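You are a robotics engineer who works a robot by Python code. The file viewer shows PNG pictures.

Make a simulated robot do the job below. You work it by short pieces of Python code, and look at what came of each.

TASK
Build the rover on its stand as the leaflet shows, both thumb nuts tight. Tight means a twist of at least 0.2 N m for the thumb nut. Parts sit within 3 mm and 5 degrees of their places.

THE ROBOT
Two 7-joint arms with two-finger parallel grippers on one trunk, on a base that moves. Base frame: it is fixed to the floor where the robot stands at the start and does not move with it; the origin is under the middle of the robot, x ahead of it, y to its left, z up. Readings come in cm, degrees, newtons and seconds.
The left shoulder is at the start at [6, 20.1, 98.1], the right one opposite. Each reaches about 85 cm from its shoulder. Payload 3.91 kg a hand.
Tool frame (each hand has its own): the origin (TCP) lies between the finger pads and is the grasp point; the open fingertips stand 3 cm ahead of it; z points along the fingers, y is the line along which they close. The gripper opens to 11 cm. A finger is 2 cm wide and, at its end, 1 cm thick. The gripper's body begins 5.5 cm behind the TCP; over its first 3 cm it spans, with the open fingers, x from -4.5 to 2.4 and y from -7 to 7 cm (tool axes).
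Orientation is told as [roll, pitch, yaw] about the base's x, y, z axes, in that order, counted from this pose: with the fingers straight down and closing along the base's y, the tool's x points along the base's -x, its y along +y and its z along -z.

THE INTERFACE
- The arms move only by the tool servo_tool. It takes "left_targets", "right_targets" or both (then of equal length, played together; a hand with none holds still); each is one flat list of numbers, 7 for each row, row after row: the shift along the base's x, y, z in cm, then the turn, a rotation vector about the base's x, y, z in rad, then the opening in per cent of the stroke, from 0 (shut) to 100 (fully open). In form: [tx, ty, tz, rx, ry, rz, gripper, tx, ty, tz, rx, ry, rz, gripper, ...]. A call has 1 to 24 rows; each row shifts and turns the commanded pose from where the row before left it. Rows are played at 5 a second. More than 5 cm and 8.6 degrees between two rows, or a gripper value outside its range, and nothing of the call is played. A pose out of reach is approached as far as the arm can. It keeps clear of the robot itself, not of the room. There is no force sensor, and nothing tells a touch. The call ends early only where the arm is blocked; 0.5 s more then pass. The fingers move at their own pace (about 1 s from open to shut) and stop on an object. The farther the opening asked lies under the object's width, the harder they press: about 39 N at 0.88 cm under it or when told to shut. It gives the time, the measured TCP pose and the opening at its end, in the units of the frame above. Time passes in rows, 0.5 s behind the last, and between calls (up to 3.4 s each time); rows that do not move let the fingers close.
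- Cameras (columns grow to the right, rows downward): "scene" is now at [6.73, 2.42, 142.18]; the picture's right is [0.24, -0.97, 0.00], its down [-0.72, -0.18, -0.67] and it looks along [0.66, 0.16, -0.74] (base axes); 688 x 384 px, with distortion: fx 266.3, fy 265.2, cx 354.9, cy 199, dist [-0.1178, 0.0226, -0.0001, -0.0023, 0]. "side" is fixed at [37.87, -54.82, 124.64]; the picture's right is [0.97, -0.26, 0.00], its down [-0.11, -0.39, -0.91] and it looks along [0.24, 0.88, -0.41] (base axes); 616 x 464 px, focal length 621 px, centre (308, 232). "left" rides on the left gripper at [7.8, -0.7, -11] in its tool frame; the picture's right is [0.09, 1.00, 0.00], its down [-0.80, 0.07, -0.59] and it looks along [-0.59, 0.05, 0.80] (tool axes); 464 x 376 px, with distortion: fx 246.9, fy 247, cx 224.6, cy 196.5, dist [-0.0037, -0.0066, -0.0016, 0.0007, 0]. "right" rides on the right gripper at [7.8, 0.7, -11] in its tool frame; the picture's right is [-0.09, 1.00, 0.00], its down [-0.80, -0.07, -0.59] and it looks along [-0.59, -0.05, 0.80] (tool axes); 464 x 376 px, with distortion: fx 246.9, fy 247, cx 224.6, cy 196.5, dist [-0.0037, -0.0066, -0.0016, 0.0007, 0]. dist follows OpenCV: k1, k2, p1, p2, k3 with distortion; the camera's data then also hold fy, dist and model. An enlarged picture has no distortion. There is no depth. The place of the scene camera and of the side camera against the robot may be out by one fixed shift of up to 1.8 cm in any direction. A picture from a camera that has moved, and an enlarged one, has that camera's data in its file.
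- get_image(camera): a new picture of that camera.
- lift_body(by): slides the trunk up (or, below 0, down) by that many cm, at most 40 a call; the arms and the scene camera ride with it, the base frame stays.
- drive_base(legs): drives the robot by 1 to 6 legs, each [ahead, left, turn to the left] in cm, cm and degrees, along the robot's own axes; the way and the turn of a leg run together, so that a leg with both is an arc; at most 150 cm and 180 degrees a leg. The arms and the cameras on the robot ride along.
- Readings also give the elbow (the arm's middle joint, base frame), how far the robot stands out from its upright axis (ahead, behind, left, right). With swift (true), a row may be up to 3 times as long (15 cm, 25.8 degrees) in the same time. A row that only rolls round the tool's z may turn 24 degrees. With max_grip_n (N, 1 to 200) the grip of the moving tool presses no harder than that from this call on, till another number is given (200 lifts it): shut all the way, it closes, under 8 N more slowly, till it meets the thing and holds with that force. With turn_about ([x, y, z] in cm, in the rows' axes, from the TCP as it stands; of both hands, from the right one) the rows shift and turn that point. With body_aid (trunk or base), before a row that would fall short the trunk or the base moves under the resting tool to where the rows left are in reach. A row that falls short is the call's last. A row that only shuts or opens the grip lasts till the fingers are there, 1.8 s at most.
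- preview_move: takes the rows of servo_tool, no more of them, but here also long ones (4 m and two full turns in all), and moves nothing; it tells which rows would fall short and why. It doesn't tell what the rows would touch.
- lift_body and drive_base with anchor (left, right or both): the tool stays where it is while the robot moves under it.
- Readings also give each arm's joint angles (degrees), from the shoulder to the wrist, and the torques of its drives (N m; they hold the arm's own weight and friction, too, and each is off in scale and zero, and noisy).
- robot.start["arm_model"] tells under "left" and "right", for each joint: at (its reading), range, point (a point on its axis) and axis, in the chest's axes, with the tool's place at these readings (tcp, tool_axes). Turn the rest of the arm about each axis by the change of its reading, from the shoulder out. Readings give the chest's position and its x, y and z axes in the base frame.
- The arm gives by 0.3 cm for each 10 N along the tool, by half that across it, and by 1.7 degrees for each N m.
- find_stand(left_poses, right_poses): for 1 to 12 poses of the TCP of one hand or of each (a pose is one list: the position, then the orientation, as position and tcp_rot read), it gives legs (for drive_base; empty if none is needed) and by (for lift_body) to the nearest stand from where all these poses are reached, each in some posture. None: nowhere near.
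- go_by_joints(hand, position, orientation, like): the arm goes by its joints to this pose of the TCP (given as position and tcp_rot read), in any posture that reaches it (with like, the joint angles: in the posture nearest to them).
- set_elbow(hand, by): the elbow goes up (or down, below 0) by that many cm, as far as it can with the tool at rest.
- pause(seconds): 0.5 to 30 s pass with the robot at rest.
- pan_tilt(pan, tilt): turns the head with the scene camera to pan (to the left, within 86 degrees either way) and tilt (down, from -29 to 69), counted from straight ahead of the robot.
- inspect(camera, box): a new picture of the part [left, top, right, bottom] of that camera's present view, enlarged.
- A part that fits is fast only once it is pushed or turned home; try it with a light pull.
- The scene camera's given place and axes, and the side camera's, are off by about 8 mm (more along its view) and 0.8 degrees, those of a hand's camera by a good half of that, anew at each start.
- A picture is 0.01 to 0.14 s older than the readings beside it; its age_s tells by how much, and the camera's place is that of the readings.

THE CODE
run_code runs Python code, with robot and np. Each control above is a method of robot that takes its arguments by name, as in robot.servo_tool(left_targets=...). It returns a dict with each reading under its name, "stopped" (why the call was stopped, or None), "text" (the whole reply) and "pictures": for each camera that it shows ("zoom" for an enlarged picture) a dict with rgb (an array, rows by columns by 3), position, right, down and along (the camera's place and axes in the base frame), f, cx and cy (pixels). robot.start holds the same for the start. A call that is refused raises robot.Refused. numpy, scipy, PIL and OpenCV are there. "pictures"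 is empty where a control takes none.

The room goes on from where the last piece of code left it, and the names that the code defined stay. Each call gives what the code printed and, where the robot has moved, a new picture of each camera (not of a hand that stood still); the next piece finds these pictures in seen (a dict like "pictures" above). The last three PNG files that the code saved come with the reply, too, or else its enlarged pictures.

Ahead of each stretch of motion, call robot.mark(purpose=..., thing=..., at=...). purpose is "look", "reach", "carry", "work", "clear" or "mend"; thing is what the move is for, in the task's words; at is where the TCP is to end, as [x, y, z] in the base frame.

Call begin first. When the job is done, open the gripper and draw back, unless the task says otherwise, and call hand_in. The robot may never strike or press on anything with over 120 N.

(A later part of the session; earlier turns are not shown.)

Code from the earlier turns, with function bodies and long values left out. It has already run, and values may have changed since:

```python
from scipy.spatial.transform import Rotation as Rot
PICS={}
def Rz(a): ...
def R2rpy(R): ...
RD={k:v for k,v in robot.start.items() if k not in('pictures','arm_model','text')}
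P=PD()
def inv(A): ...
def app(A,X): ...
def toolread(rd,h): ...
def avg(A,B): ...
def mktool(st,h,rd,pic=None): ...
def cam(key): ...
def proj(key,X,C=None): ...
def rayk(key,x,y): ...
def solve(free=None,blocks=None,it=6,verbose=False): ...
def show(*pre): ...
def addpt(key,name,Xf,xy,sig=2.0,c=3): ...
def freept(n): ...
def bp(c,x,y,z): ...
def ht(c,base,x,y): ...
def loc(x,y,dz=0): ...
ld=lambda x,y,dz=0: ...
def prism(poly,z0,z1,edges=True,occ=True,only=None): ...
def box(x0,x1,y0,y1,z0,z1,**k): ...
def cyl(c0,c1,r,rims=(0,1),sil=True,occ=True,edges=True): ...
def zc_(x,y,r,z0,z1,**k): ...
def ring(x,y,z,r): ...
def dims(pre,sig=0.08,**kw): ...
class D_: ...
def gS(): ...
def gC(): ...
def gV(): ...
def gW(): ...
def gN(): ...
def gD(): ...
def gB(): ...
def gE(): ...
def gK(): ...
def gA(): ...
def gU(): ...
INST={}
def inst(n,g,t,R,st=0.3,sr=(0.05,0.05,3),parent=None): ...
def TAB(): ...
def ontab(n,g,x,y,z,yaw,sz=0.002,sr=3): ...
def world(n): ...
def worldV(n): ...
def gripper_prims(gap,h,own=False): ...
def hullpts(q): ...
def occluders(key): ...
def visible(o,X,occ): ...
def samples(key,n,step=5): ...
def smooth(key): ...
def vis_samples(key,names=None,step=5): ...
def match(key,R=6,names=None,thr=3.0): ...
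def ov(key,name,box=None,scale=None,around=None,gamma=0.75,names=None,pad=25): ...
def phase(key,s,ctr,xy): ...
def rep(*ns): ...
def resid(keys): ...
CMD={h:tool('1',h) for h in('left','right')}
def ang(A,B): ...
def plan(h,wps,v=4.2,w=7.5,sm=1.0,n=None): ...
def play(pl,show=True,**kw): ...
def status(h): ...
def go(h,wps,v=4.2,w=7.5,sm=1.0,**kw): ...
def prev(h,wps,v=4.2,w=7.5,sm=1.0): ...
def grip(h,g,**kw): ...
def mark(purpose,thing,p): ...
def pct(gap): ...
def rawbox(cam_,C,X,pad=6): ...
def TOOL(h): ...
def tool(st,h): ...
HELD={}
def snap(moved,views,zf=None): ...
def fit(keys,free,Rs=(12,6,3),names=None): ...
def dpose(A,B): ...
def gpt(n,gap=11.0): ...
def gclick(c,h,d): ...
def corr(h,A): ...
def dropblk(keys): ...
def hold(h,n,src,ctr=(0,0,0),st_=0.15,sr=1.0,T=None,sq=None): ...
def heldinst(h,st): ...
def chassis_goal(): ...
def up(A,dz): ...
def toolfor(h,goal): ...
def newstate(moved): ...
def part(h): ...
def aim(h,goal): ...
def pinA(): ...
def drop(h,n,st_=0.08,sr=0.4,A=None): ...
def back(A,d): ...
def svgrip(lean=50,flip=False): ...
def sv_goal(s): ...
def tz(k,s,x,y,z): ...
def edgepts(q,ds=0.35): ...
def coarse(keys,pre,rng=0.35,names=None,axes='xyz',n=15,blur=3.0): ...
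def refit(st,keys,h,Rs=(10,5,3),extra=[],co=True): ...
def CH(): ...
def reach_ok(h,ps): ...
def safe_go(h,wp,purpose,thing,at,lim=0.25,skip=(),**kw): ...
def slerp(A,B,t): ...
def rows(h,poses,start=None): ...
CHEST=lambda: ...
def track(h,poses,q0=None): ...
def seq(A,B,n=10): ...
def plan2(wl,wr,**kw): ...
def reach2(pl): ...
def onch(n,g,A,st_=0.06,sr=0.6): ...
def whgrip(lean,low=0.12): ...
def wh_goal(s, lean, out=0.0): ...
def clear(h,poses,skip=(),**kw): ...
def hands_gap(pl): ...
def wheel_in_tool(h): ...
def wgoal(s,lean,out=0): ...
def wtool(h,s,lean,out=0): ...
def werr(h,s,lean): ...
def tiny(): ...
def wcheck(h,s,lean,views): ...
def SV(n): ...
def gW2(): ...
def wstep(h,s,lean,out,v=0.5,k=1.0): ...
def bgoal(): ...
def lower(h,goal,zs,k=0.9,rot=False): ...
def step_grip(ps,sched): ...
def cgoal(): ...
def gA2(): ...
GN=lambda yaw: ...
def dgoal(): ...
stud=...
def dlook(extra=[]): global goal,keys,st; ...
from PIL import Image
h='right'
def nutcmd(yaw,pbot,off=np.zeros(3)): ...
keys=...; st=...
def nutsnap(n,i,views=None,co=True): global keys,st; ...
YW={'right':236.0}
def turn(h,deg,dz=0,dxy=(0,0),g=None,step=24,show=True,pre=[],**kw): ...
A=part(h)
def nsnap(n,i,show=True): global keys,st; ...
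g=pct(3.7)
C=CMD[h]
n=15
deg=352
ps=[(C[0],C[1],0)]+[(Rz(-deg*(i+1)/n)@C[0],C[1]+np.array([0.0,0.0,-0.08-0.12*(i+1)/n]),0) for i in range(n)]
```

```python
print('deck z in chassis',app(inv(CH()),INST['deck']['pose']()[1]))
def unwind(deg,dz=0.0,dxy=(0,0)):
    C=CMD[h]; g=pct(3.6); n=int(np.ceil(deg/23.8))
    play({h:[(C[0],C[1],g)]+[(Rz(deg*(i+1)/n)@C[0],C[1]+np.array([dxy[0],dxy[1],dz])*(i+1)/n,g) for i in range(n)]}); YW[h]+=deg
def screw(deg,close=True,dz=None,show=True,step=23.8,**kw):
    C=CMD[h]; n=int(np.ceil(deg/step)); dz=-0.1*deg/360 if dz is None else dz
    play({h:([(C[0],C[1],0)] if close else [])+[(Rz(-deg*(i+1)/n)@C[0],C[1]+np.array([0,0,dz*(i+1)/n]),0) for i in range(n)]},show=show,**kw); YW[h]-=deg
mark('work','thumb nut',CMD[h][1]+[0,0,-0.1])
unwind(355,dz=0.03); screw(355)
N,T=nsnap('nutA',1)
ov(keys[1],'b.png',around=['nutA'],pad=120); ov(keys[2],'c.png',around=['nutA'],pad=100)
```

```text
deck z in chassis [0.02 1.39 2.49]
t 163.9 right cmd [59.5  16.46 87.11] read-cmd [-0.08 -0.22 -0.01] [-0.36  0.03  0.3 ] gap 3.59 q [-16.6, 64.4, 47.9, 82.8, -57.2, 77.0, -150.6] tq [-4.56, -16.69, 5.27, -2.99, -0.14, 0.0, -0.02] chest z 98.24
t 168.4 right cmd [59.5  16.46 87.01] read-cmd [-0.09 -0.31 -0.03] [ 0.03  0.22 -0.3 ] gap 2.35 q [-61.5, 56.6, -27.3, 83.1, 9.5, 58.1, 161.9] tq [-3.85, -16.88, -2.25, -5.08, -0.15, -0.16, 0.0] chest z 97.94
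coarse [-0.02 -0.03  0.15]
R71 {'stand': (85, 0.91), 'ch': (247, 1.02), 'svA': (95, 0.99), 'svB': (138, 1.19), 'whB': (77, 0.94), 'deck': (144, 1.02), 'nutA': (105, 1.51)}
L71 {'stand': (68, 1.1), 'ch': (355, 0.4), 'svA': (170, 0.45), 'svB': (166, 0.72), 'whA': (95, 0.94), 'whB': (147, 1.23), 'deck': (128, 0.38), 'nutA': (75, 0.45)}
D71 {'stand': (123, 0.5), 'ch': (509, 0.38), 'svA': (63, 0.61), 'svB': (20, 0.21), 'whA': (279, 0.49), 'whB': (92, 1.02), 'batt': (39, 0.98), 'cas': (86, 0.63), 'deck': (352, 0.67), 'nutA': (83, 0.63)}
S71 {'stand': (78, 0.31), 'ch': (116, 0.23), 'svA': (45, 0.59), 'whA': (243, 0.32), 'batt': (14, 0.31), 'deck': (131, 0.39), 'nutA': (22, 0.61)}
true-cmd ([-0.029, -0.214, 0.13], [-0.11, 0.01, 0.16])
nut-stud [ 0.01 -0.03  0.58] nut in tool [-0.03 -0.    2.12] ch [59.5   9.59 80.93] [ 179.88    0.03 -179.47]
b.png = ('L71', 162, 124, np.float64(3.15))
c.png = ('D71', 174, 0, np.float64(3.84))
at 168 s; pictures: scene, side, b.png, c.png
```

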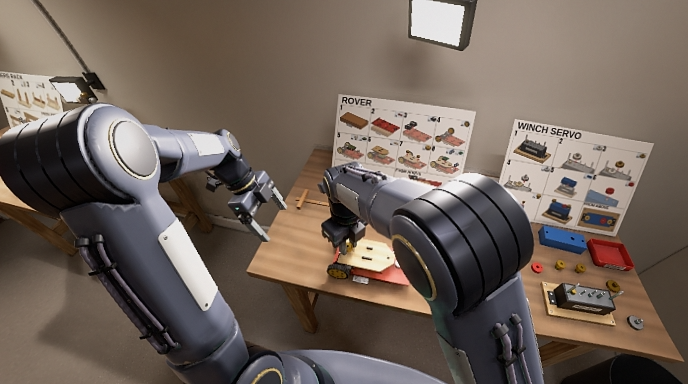

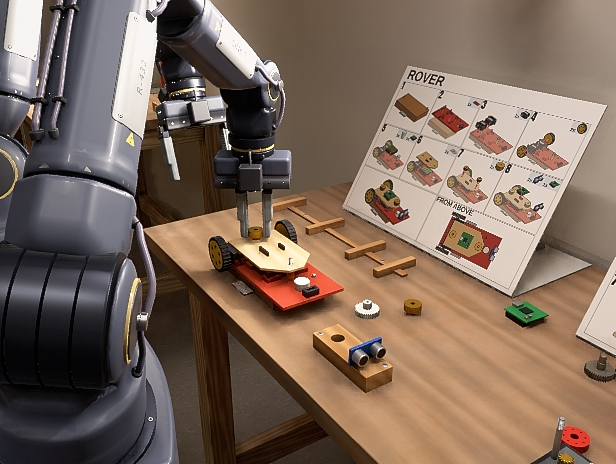

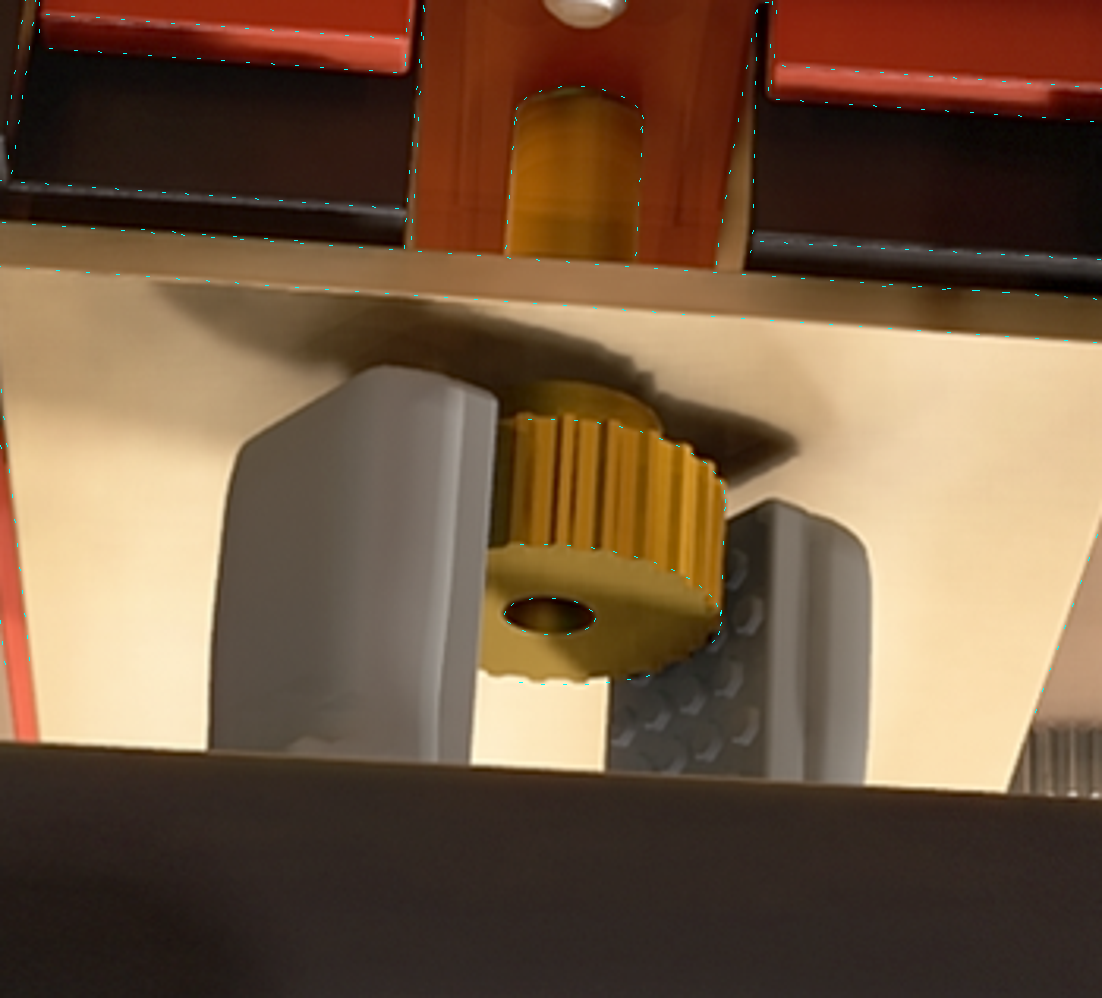

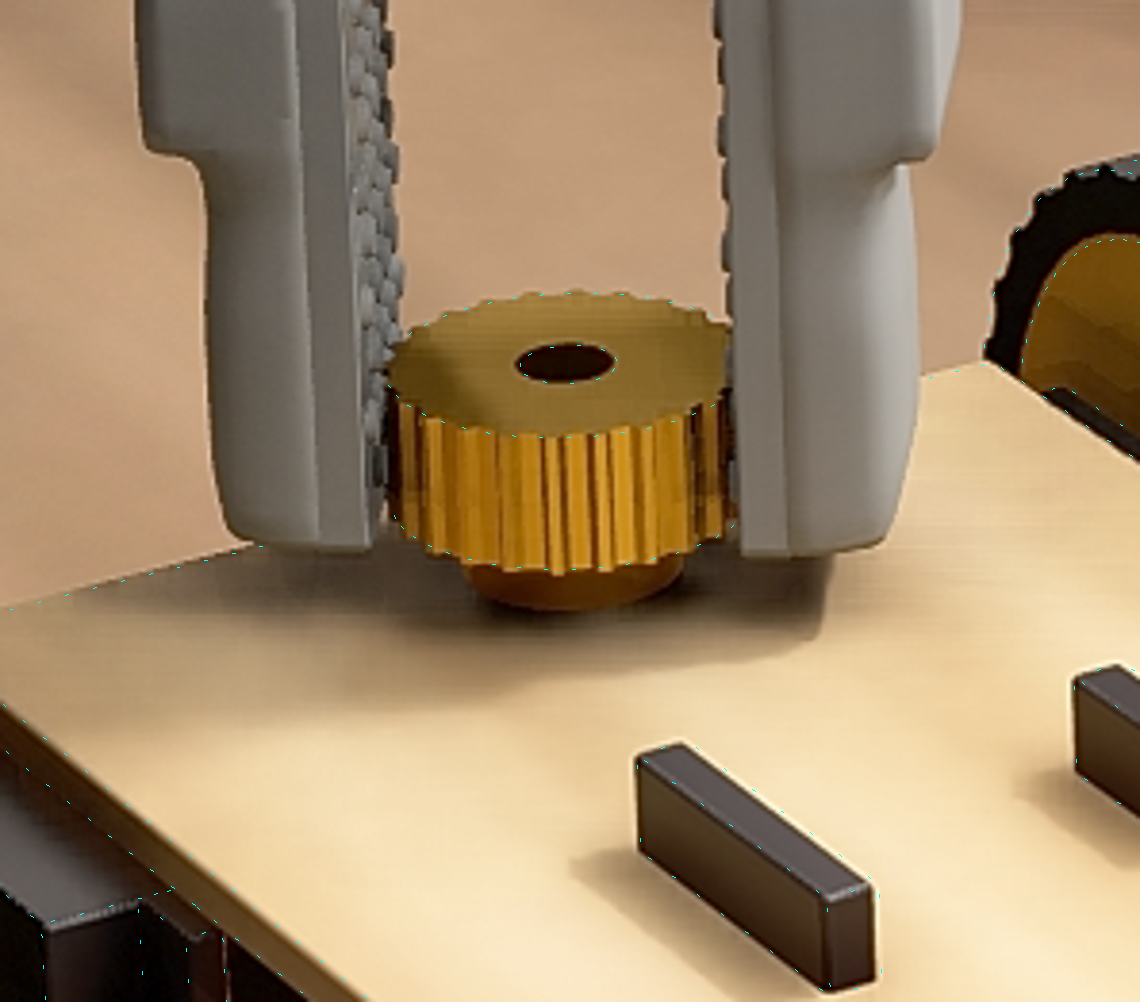

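```python
def lag():
    A=toolread(RD,h); return float(np.degrees(Rot.from_matrix(A[0]@CMD[h][0].T).as_rotvec())[2])
def rep7(tag=''): print(tag,'yaw',round(YW[h]),'tq7',RD[h+'_joint torques'][6],'lag',round(lag(),2),'q7',RD[h+'_joint angles'][6],'gap',RD[h+'_finger_gap'])
mark('work','thumb nut',CMD[h][1]+[0,0,-0.1])
unwind(355,dz=0.02); screw(142,show=False); rep7(); done=142
while done<350 and RD[h+'_joint torques'][6]<0.17:
    d=min(47,355-done); screw(d,close=False,show=False); done+=d; rep7()
print(done)
N,T=nsnap('nutA',1)
ov(keys[0],'a.png',around=['nutA'],pad=140);ov(keys[1],'b.png',around=['nutA'],pad=120); ov(keys[2],'c.png',around=['nutA'],pad=100)
```

```text
t 172.3 right cmd [59.5  16.46 87.03] read-cmd [ 0.06 -0.1  -0.04] [-0.45  0.24  0.  ] gap 3.54 q [-17.0, 64.2, 47.1, 82.4, -56.5, 76.6, -151.2] tq [-5.5, -17.49, 5.12, -2.87, -0.01, -0.11, 0.03] chest z 98.22
 yaw 89 tq7 0.05 lag -0.3 q7 -20.5 gap 2.35
 yaw 42 tq7 0.04 lag -0.3 q7 21.6 gap 2.35
 yaw -5 tq7 0.06 lag -0.1 q7 61.8 gap 2.35
 yaw -52 tq7 -0.03 lag -0.1 q7 101.5 gap 2.35
 yaw -99 tq7 0.06 lag -0.1 q7 141.1 gap 2.35
 yaw -124 tq7 0.05 lag -0.1 q7 161.7 gap 2.35
355
coarse [0.03 0.08 0.16]
R72 {'stand': (142, 0.48), 'ch': (365, 0.38), 'svA': (104, 0.82), 'svB': (221, 0.75), 'whB': (54, 1.57), 'deck': (207, 0.69), 'nutA': (111, 0.86)}
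L72 {'stand': (66, 1.0), 'ch': (367, 0.46), 'svA': (173, 0.48), 'svB': (167, 0.66), 'whA': (90, 0.97), 'whB': (149, 1.27), 'deck': (127, 0.56), 'nutA': (72, 0.61)}
D72 {'stand': (121, 0.47), 'ch': (510, 0.33), 'svA': (63, 0.53), 'svB': (20, 0.17), 'whA': (280, 0.59), 'whB': (93, 1.07), 'batt': (39, 0.97), 'cas': (86, 0.57), 'deck': (355, 0.62), 'nutA': (84, 0.59)}
S72 {'stand': (79, 0.21), 'ch': (112, 0.17), 'svA': (45, 0.57), 'whA': (244, 0.34), 'batt': (14, 0.18), 'deck': (122, 0.35), 'nutA': (22, 0.52)}
true-cmd ([0.031, -0.186, 0.074], [0.02, 0.27, 0.25])
nut-stud [0.02 0.01 0.48] nut in tool [-0.11  0.01  2.08] ch [59.56  9.51 80.93] [ 179.88    0.04 -179.05]
a.png = ('R72', 144, 204, np.float64(1.89))
b.png = ('L72', 162, 120, np.float64(3.12))
c.png = ('D72', 176, 0, np.float64(3.77))
at 179 s; pictures: scene, side, a.png, b.png, c.png
```

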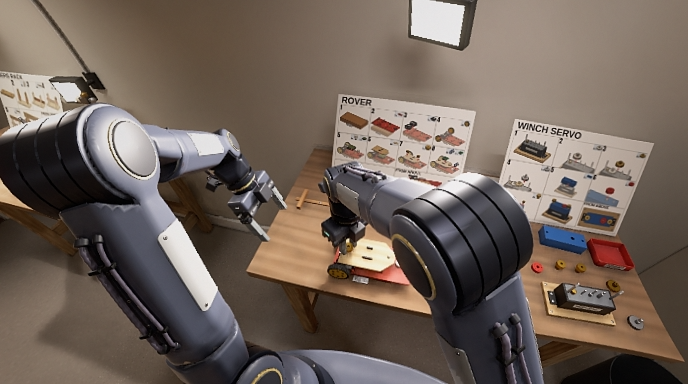

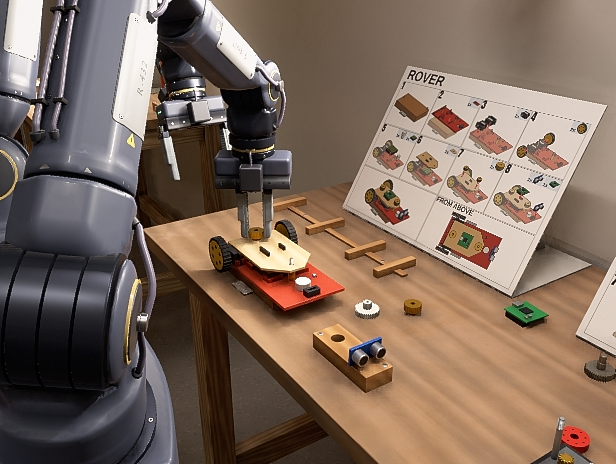

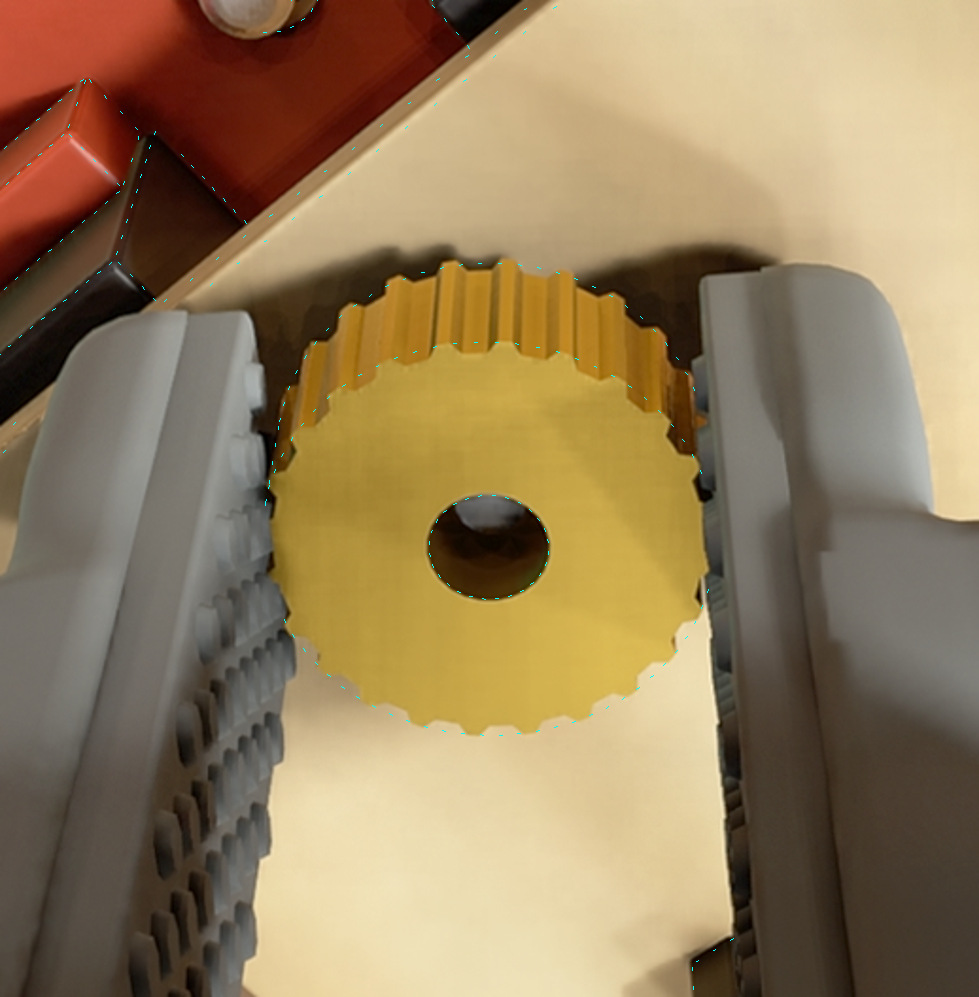

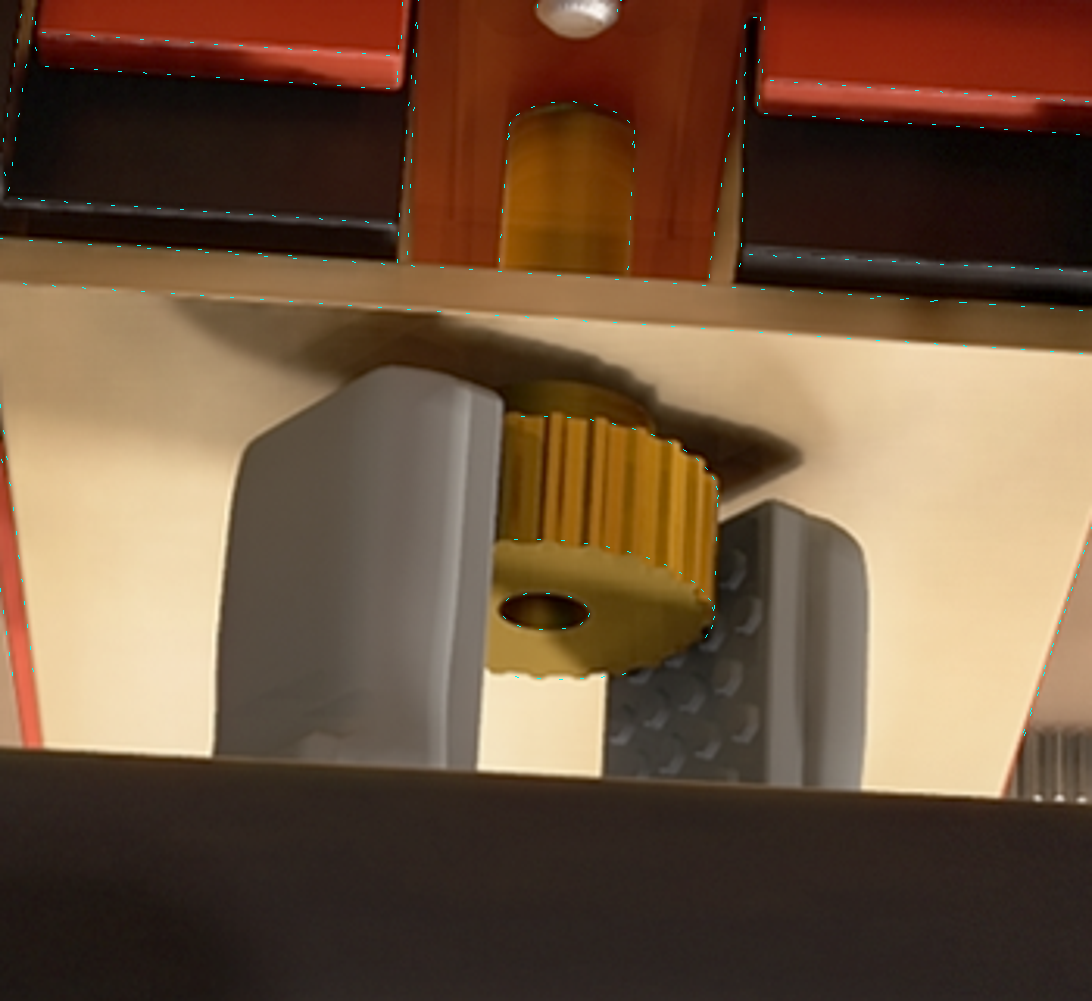

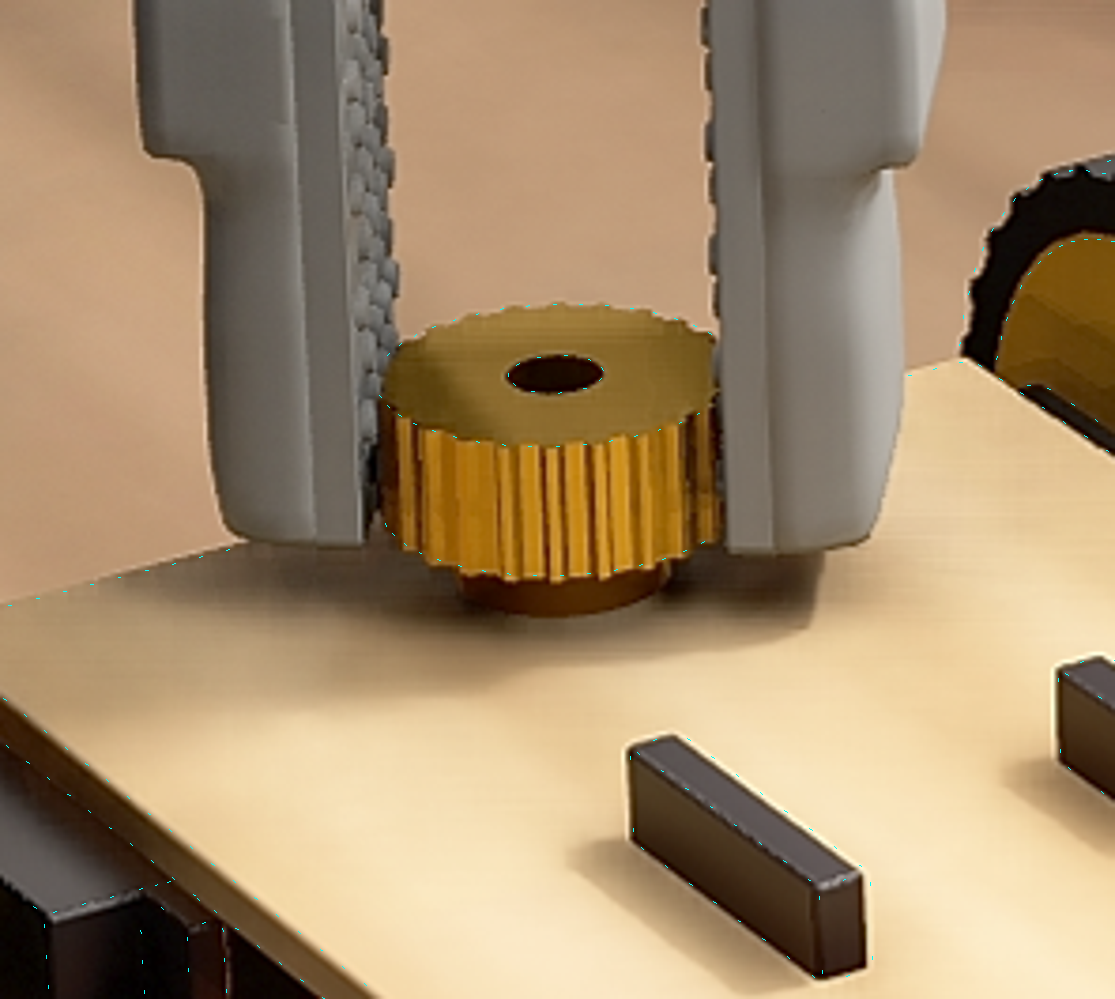

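```python
mark('work','thumb nut',CMD[h][1])
unwind(340,dz=0.02); screw(40,show=False); rep7(); done=40
while done<335 and RD[h+'_joint torques'][6]<0.17:
    d=min(40,340-done); screw(d,close=False,show=False); done+=d; rep7()
print(done); status(h)
N,T=nsnap('nutA',1)
ov(keys[0],'a.png',around=['nutA'],pad=140);ov(keys[1],'b.png',around=['nutA'],pad=120); ov(keys[2],'c.png',around=['nutA'],pad=100)
```

```text
t 183.2 right cmd [59.5  16.46 86.96] read-cmd [ 0.02 -0.25 -0.07] [-0.4   0.21 -0.1 ] gap 3.54 q [-17.8, 63.4, 45.2, 82.9, -55.2, 75.2, -136.5] tq [-5.65, -17.68, 5.1, -2.9, 0.02, -0.08, 0.06] chest z 98.22
 yaw 176 tq7 0.07 lag 0.2 q7 -99.5 gap 2.37
 yaw 136 tq7 0.06 lag 0.0 q7 -62.6 gap 2.34
 yaw 96 tq7 0.15 lag 0.0 q7 -26.5 gap 2.34
 yaw 56 tq7 0.31 lag 0.6 q7 8.3 gap 2.35
160
t 187.7 right cmd [59.5  16.46 86.91] read-cmd [ 0.01 -0.23 -0.01] [0.03 0.22 0.6 ] gap 2.35 q [-34.9, 54.5, 15.2, 83.1, -29.9, 62.1, 8.3] tq [-3.96, -16.47, 1.98, -3.3, -0.03, 0.05, 0.31] chest z 98.12
coarse [-0.02 -0.2   0.21]
R73 {'stand': (97, 0.74), 'ch': (118, 1.12), 'svA': (229, 0.66), 'svB': (40, 2.35), 'whA': (39, 0.74), 'whB': (18, 0.77), 'deck': (390, 1.07), 'nutA': (92, 1.2)}
L73 {'stand': (67, 0.73), 'ch': (356, 0.41), 'svA': (171, 0.47), 'svB': (166, 0.72), 'whA': (92, 1.05), 'whB': (144, 1.33), 'deck': (128, 1.47), 'nutA': (82, 0.45)}
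D73 {'stand': (108, 0.82), 'ch': (499, 0.36), 'svA': (60, 0.59), 'svB': (20, 0.12), 'whA': (284, 0.57), 'whB': (93, 0.98), 'batt': (38, 0.81), 'cas': (86, 0.53), 'deck': (349, 1.43), 'nutA': (81, 0.64)}
S73 {'stand': (69, 0.3), 'ch': (236, 0.36), 'svA': (46, 0.56), 'whA': (243, 0.43), 'batt': (14, 1.45), 'cas': (49, 0.42), 'deck': (202, 1.15), 'nutA': (39, 0.52)}
true-cmd ([-0.036, -0.223, 0.097], [-0.16, 0.24, 0.59])
nut-stud [0.02 0.01 0.46] nut in tool [-0.05  0.05  2.11] ch [59.49  9.62 80.93] [ 179.87    0.1  -179.52]
a.png = ('R73', 962, 745, np.float64(1.89))
b.png = ('L73', 161, 116, np.float64(3.09))
c.png = ('D73', 172, 0, np.float64(3.79))
at 188 s; pictures: scene, right, side, a.png, b.png, c.png
```

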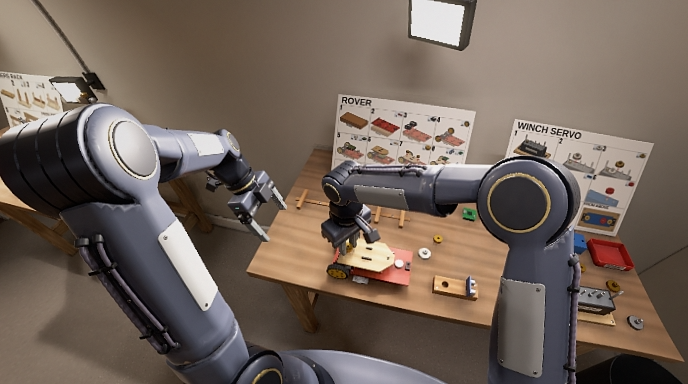

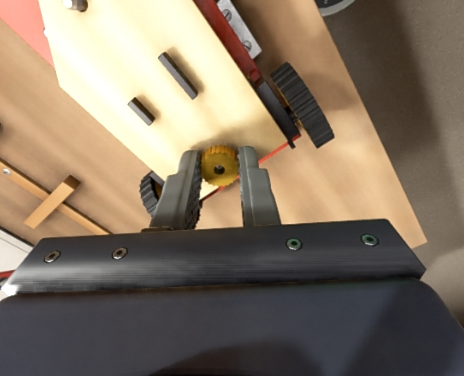

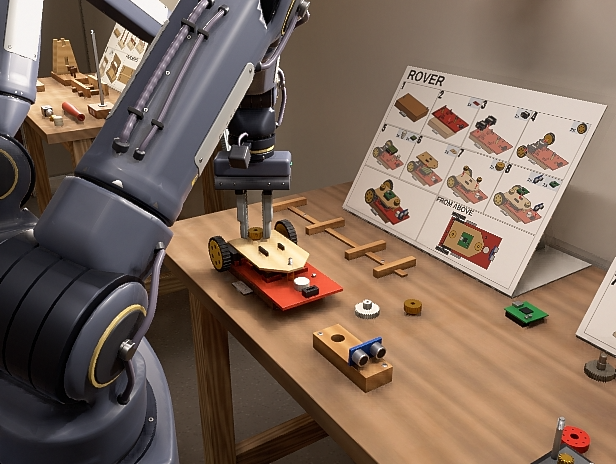

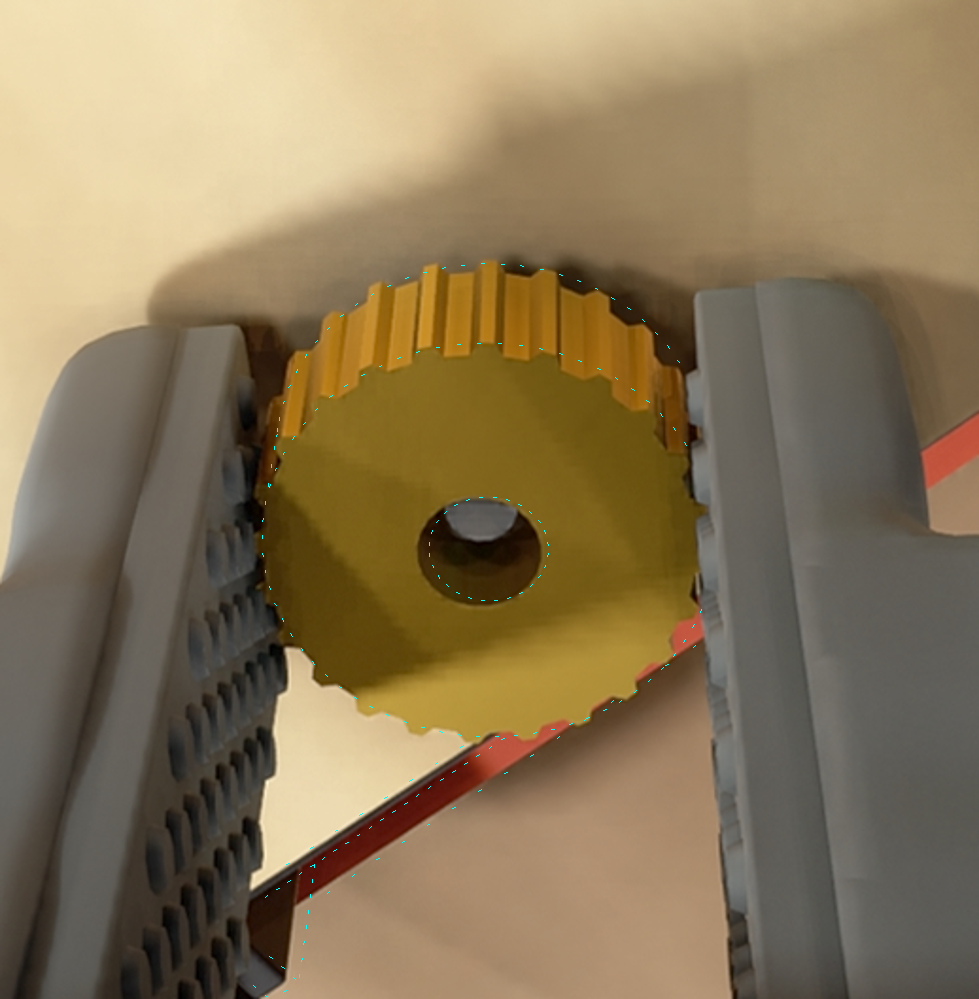

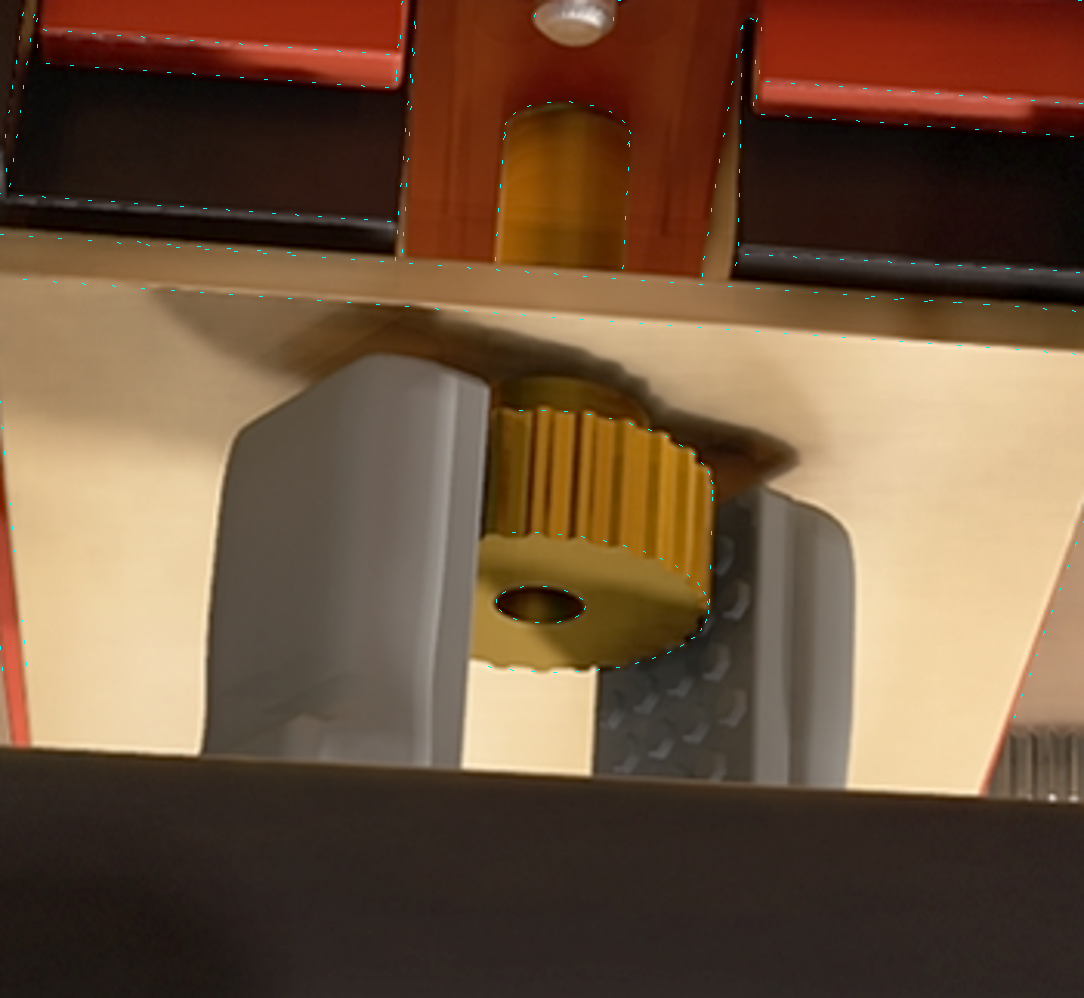

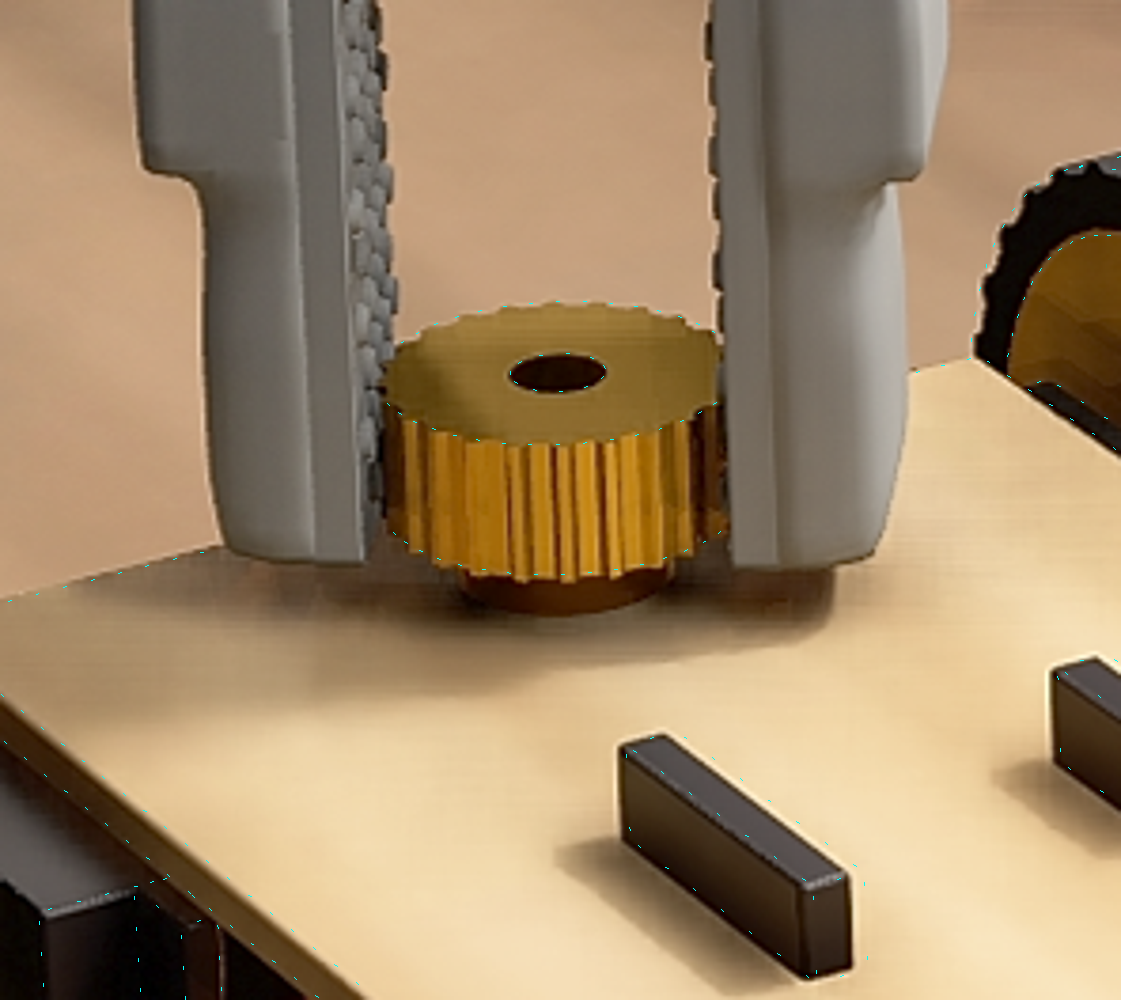

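```python
r=robot.get_image(camera='right'); print([k for k in r], r.get('right_joint torques'))
screw(20,close=False,show=False,step=10); rep7(); status(h)
for i in range(3):
    r=robot.get_image(camera='right'); print(r.get('right_joint torques'))
N,T=nsnap('nutA',1)
ov(keys[0],'a.png',around=['nutA'],pad=140);ov(keys[1],'b.png',around=['nutA'],pad=120)
```

```text
['stopped', 'text', 'taken', 'pictures'] None
 yaw 36 tq7 0.15 lag 0.1 q7 27.3 gap 2.4
t 188.6 right cmd [59.5  16.46 86.91] read-cmd [-0.14 -0.21 -0.04] [ 0.14 -0.02  0.1 ] gap 2.4 q [-36.9, 54.0, 12.2, 83.5, -27.6, 61.0, 27.3] tq [-5.11, -16.88, 3.7, -3.7, 0.38, -0.15, 0.15] chest z 98.15
None
None
None
coarse [ 0.05 -0.05  0.2 ]
R74 {'stand': (118, 1.23), 'ch': (203, 0.83), 'svA': (182, 0.64), 'svB': (65, 1.02), 'whA': (172, 0.74), 'cas': (31, 1.54), 'deck': (412, 0.92), 'nutA': (96, 1.48)}
L74 {'stand': (51, 0.34), 'ch': (362, 0.46), 'svA': (170, 0.48), 'svB': (164, 0.66), 'whA': (93, 1.0), 'whB': (147, 1.16), 'deck': (128, 1.47), 'nutA': (58, 0.44)}
D74 {'stand': (107, 0.78), 'ch': (501, 0.4), 'svA': (62, 0.66), 'svB': (20, 0.09), 'whA': (282, 0.57), 'whB': (89, 0.99), 'batt': (39, 0.72), 'cas': (86, 0.73), 'deck': (353, 1.3), 'nutA': (74, 0.6)}
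S74 {'stand': (67, 0.39), 'ch': (240, 0.28), 'svA': (44, 0.6), 'whA': (243, 0.42), 'batt': (14, 1.45), 'cas': (49, 0.52), 'deck': (193, 1.09), 'nutA': (10, 0.34)}
true-cmd ([-0.082, -0.195, 0.074], [-0.01, 0.05, 0.38])
nut-stud [0.03 0.01 0.46] nut in tool [-0.05  0.03  2.08] ch [59.48  9.65 80.92] [ 179.86    0.09 -179.44]
a.png = ('R74', 1044, 750, np.float64(1.89))
b.png = ('L74', 161, 118, np.float64(3.08))
at 189 s; pictures: scene, right, side, a.png, b.png
```

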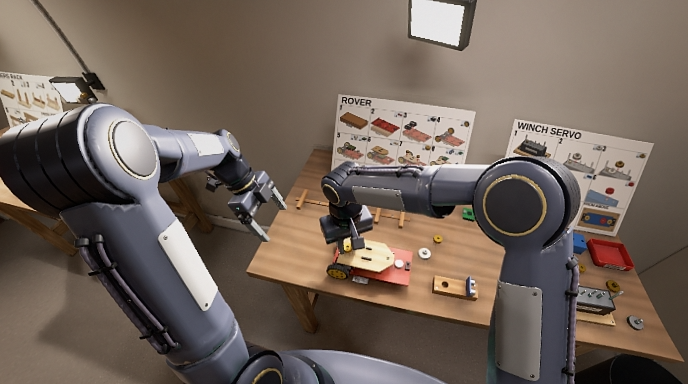

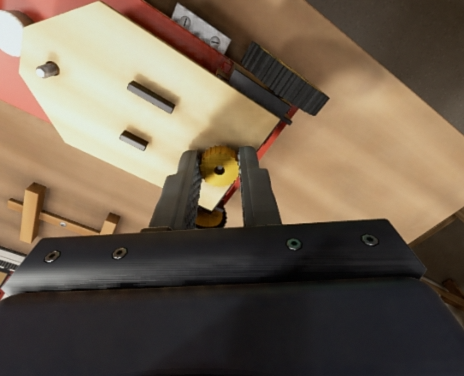

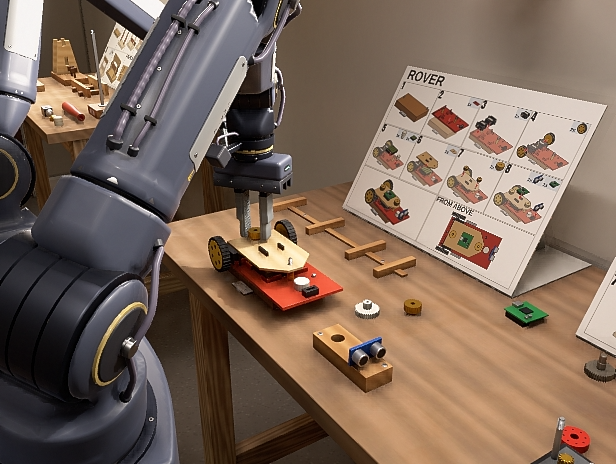

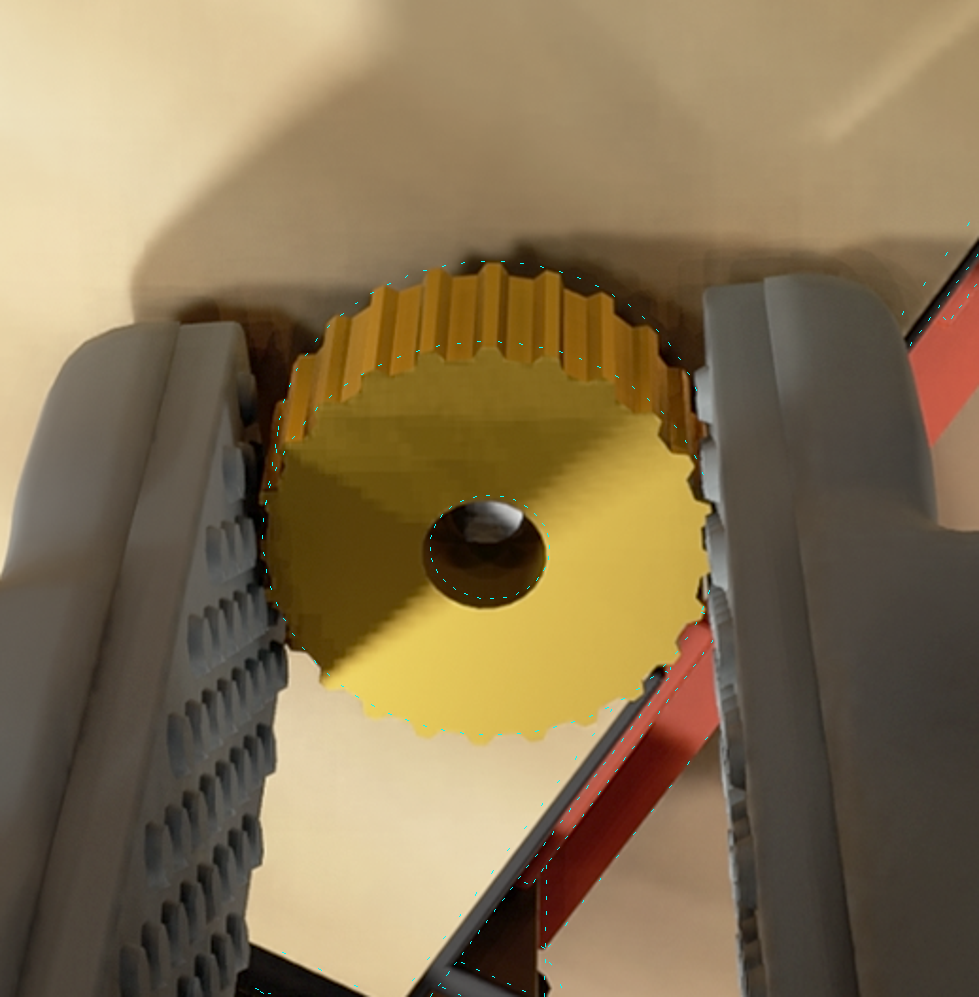

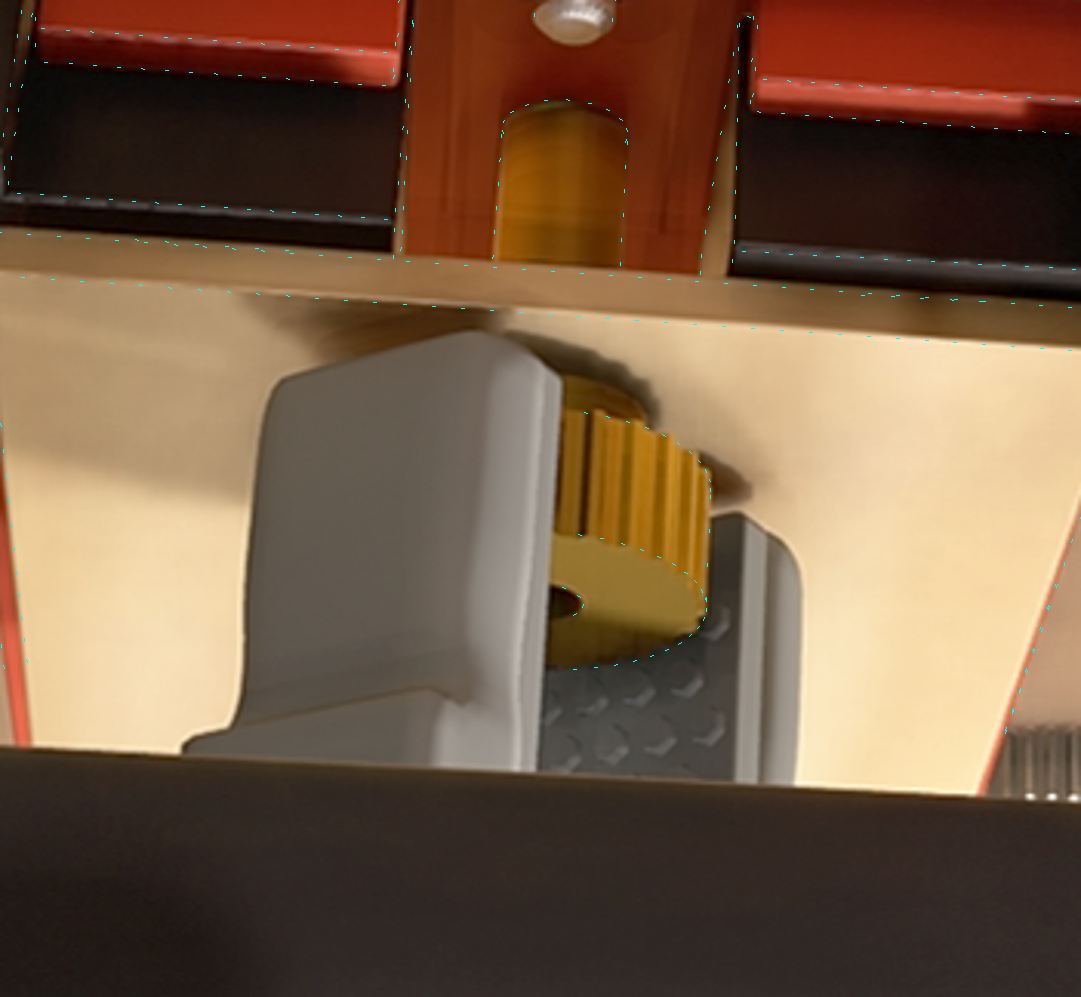

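```python
from scipy.ndimage import map_coordinates
def phase(key,n='nutA',plot=None):
    # centre from the hole/rim in this picture, phase of the 24 ribs in world angle
    N=INST[n]['pose']()[1]; im=PICS[key]['rgb'].astype(float); Cc=cam(key)[1]
    a0=np.degrees(np.arctan2(Cc[1]-N[1],Cc[0]-N[0]))
    out=[]
    for nm,a,r,z in (('near side',a0+np.linspace(-45,45,361)[:-1],1.2,-0.45),):
        X=N+np.c_[r*np.cos(np.radians(a)),r*np.sin(np.radians(a)),np.full(len(a),z)]
        s=0
        for dz in np.linspace(-0.2,0.2,9):
            x=proj(key,X+[0,0,dz]); s=s+map_coordinates(im.sum(2),[x[:,1],x[:,0]],order=1)/9
        out.append((a,s))
    return out
import PIL.ImageDraw as ID
def unroll(key,n='nutA',span=100):
    N=INST[n]['pose']()[1]; im=PICS[key]['rgb'].astype(float); Cc=cam(key)[1]
    a0=np.degrees(np.arctan2(Cc[1]-N[1],Cc[0]-N[0])); a0=round(a0/15)*15
    a=a0+np.linspace(-45,45,901); zs=np.linspace(0.15,-1.0,90)
    X=N+np.stack([np.c_[1.22*np.cos(np.radians(a)),1.22*np.sin(np.radians(a)),np.full(len(a),z)] for z in zs])
    x=proj(key,X.reshape(-1,3)); o=np.stack([map_coordinates(im[...,c],[x[:,1],x[:,0]],order=1) for c in range(3)],-1).reshape(len(zs),len(a),3)
    o=(255*(o/255)**0.7).astype(np.uint8); I=Image.fromarray(o); d=ID.Draw(I)
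    for k in range(0,901,150): d.line([(k,0),(k,12)],fill=(0,255,255))
    d.text((5,70),key+' a0=%d'%a0,fill=(255,255,255)); return np.array(I)
Image.fromarray(np.vstack([unroll(k) for k in ['L72','L73','L74','D72','D73','D74','R72','R73','R74']])).save('a.png')
```

```text
at 189 s; pictures: a.png
```

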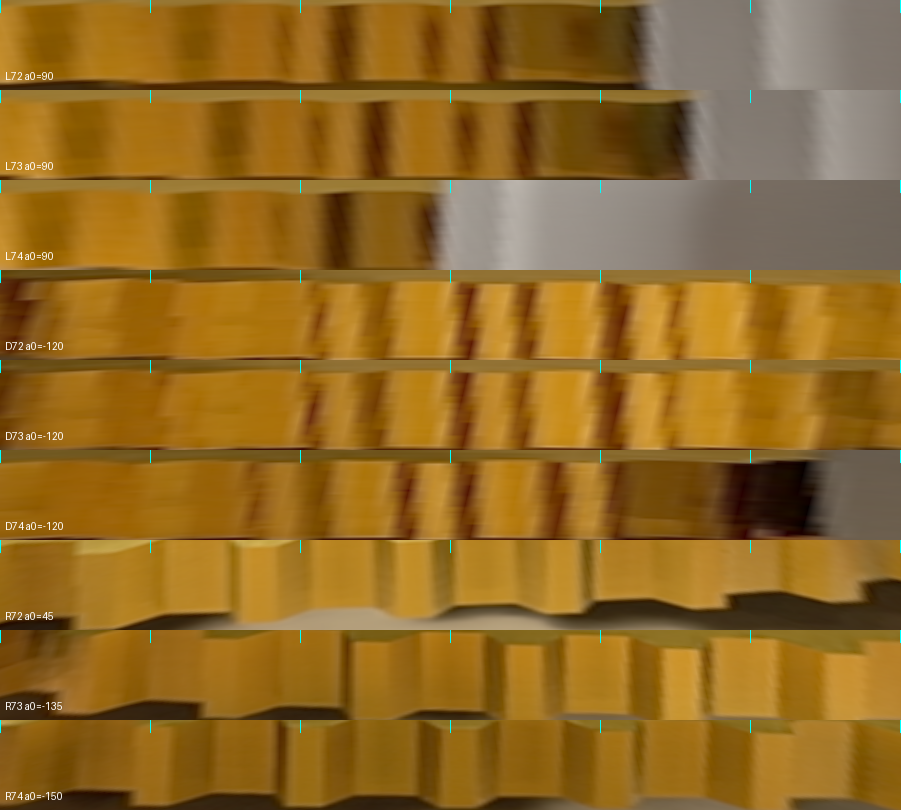

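```python
def handrib(name=None):
    z=robot.inspect(camera='right',box=[185,128,255,198])['pictures']['zoom']; return z['rgb']
ims=[handrib()]
mark('work','thumb nut',CMD[h][1])
for i in range(3):
    screw(20,close=False,show=False,step=10,dz=0,max_grip_n=40); rep7(); print(RD[h+'_joint torques']); ims.append(handrib())
    if RD[h+'_joint torques'][6]>0.38: break
print(ims[0].shape)
Image.fromarray(np.hstack([np.array(Image.fromarray((255*(i/255.)**0.7).astype(np.uint8)).resize((420,420),Image.LANCZOS)) for i in ims])).save('a.png')
```

```text
yaw 16 tq7 0.33 lag 0.6 q7 44.1 gap 2.36
[-5.29, -15.45, 2.66, -4.22, 0.39, -0.3, 0.33]
 yaw -4 tq7 0.46 lag 0.7 q7 61.3 gap 2.36
[-5.06, -15.92, 2.07, -4.31, 0.46, -0.41, 0.46]
(380, 464, 3)
at 190 s; pictures: scene, right, side, a.png
```

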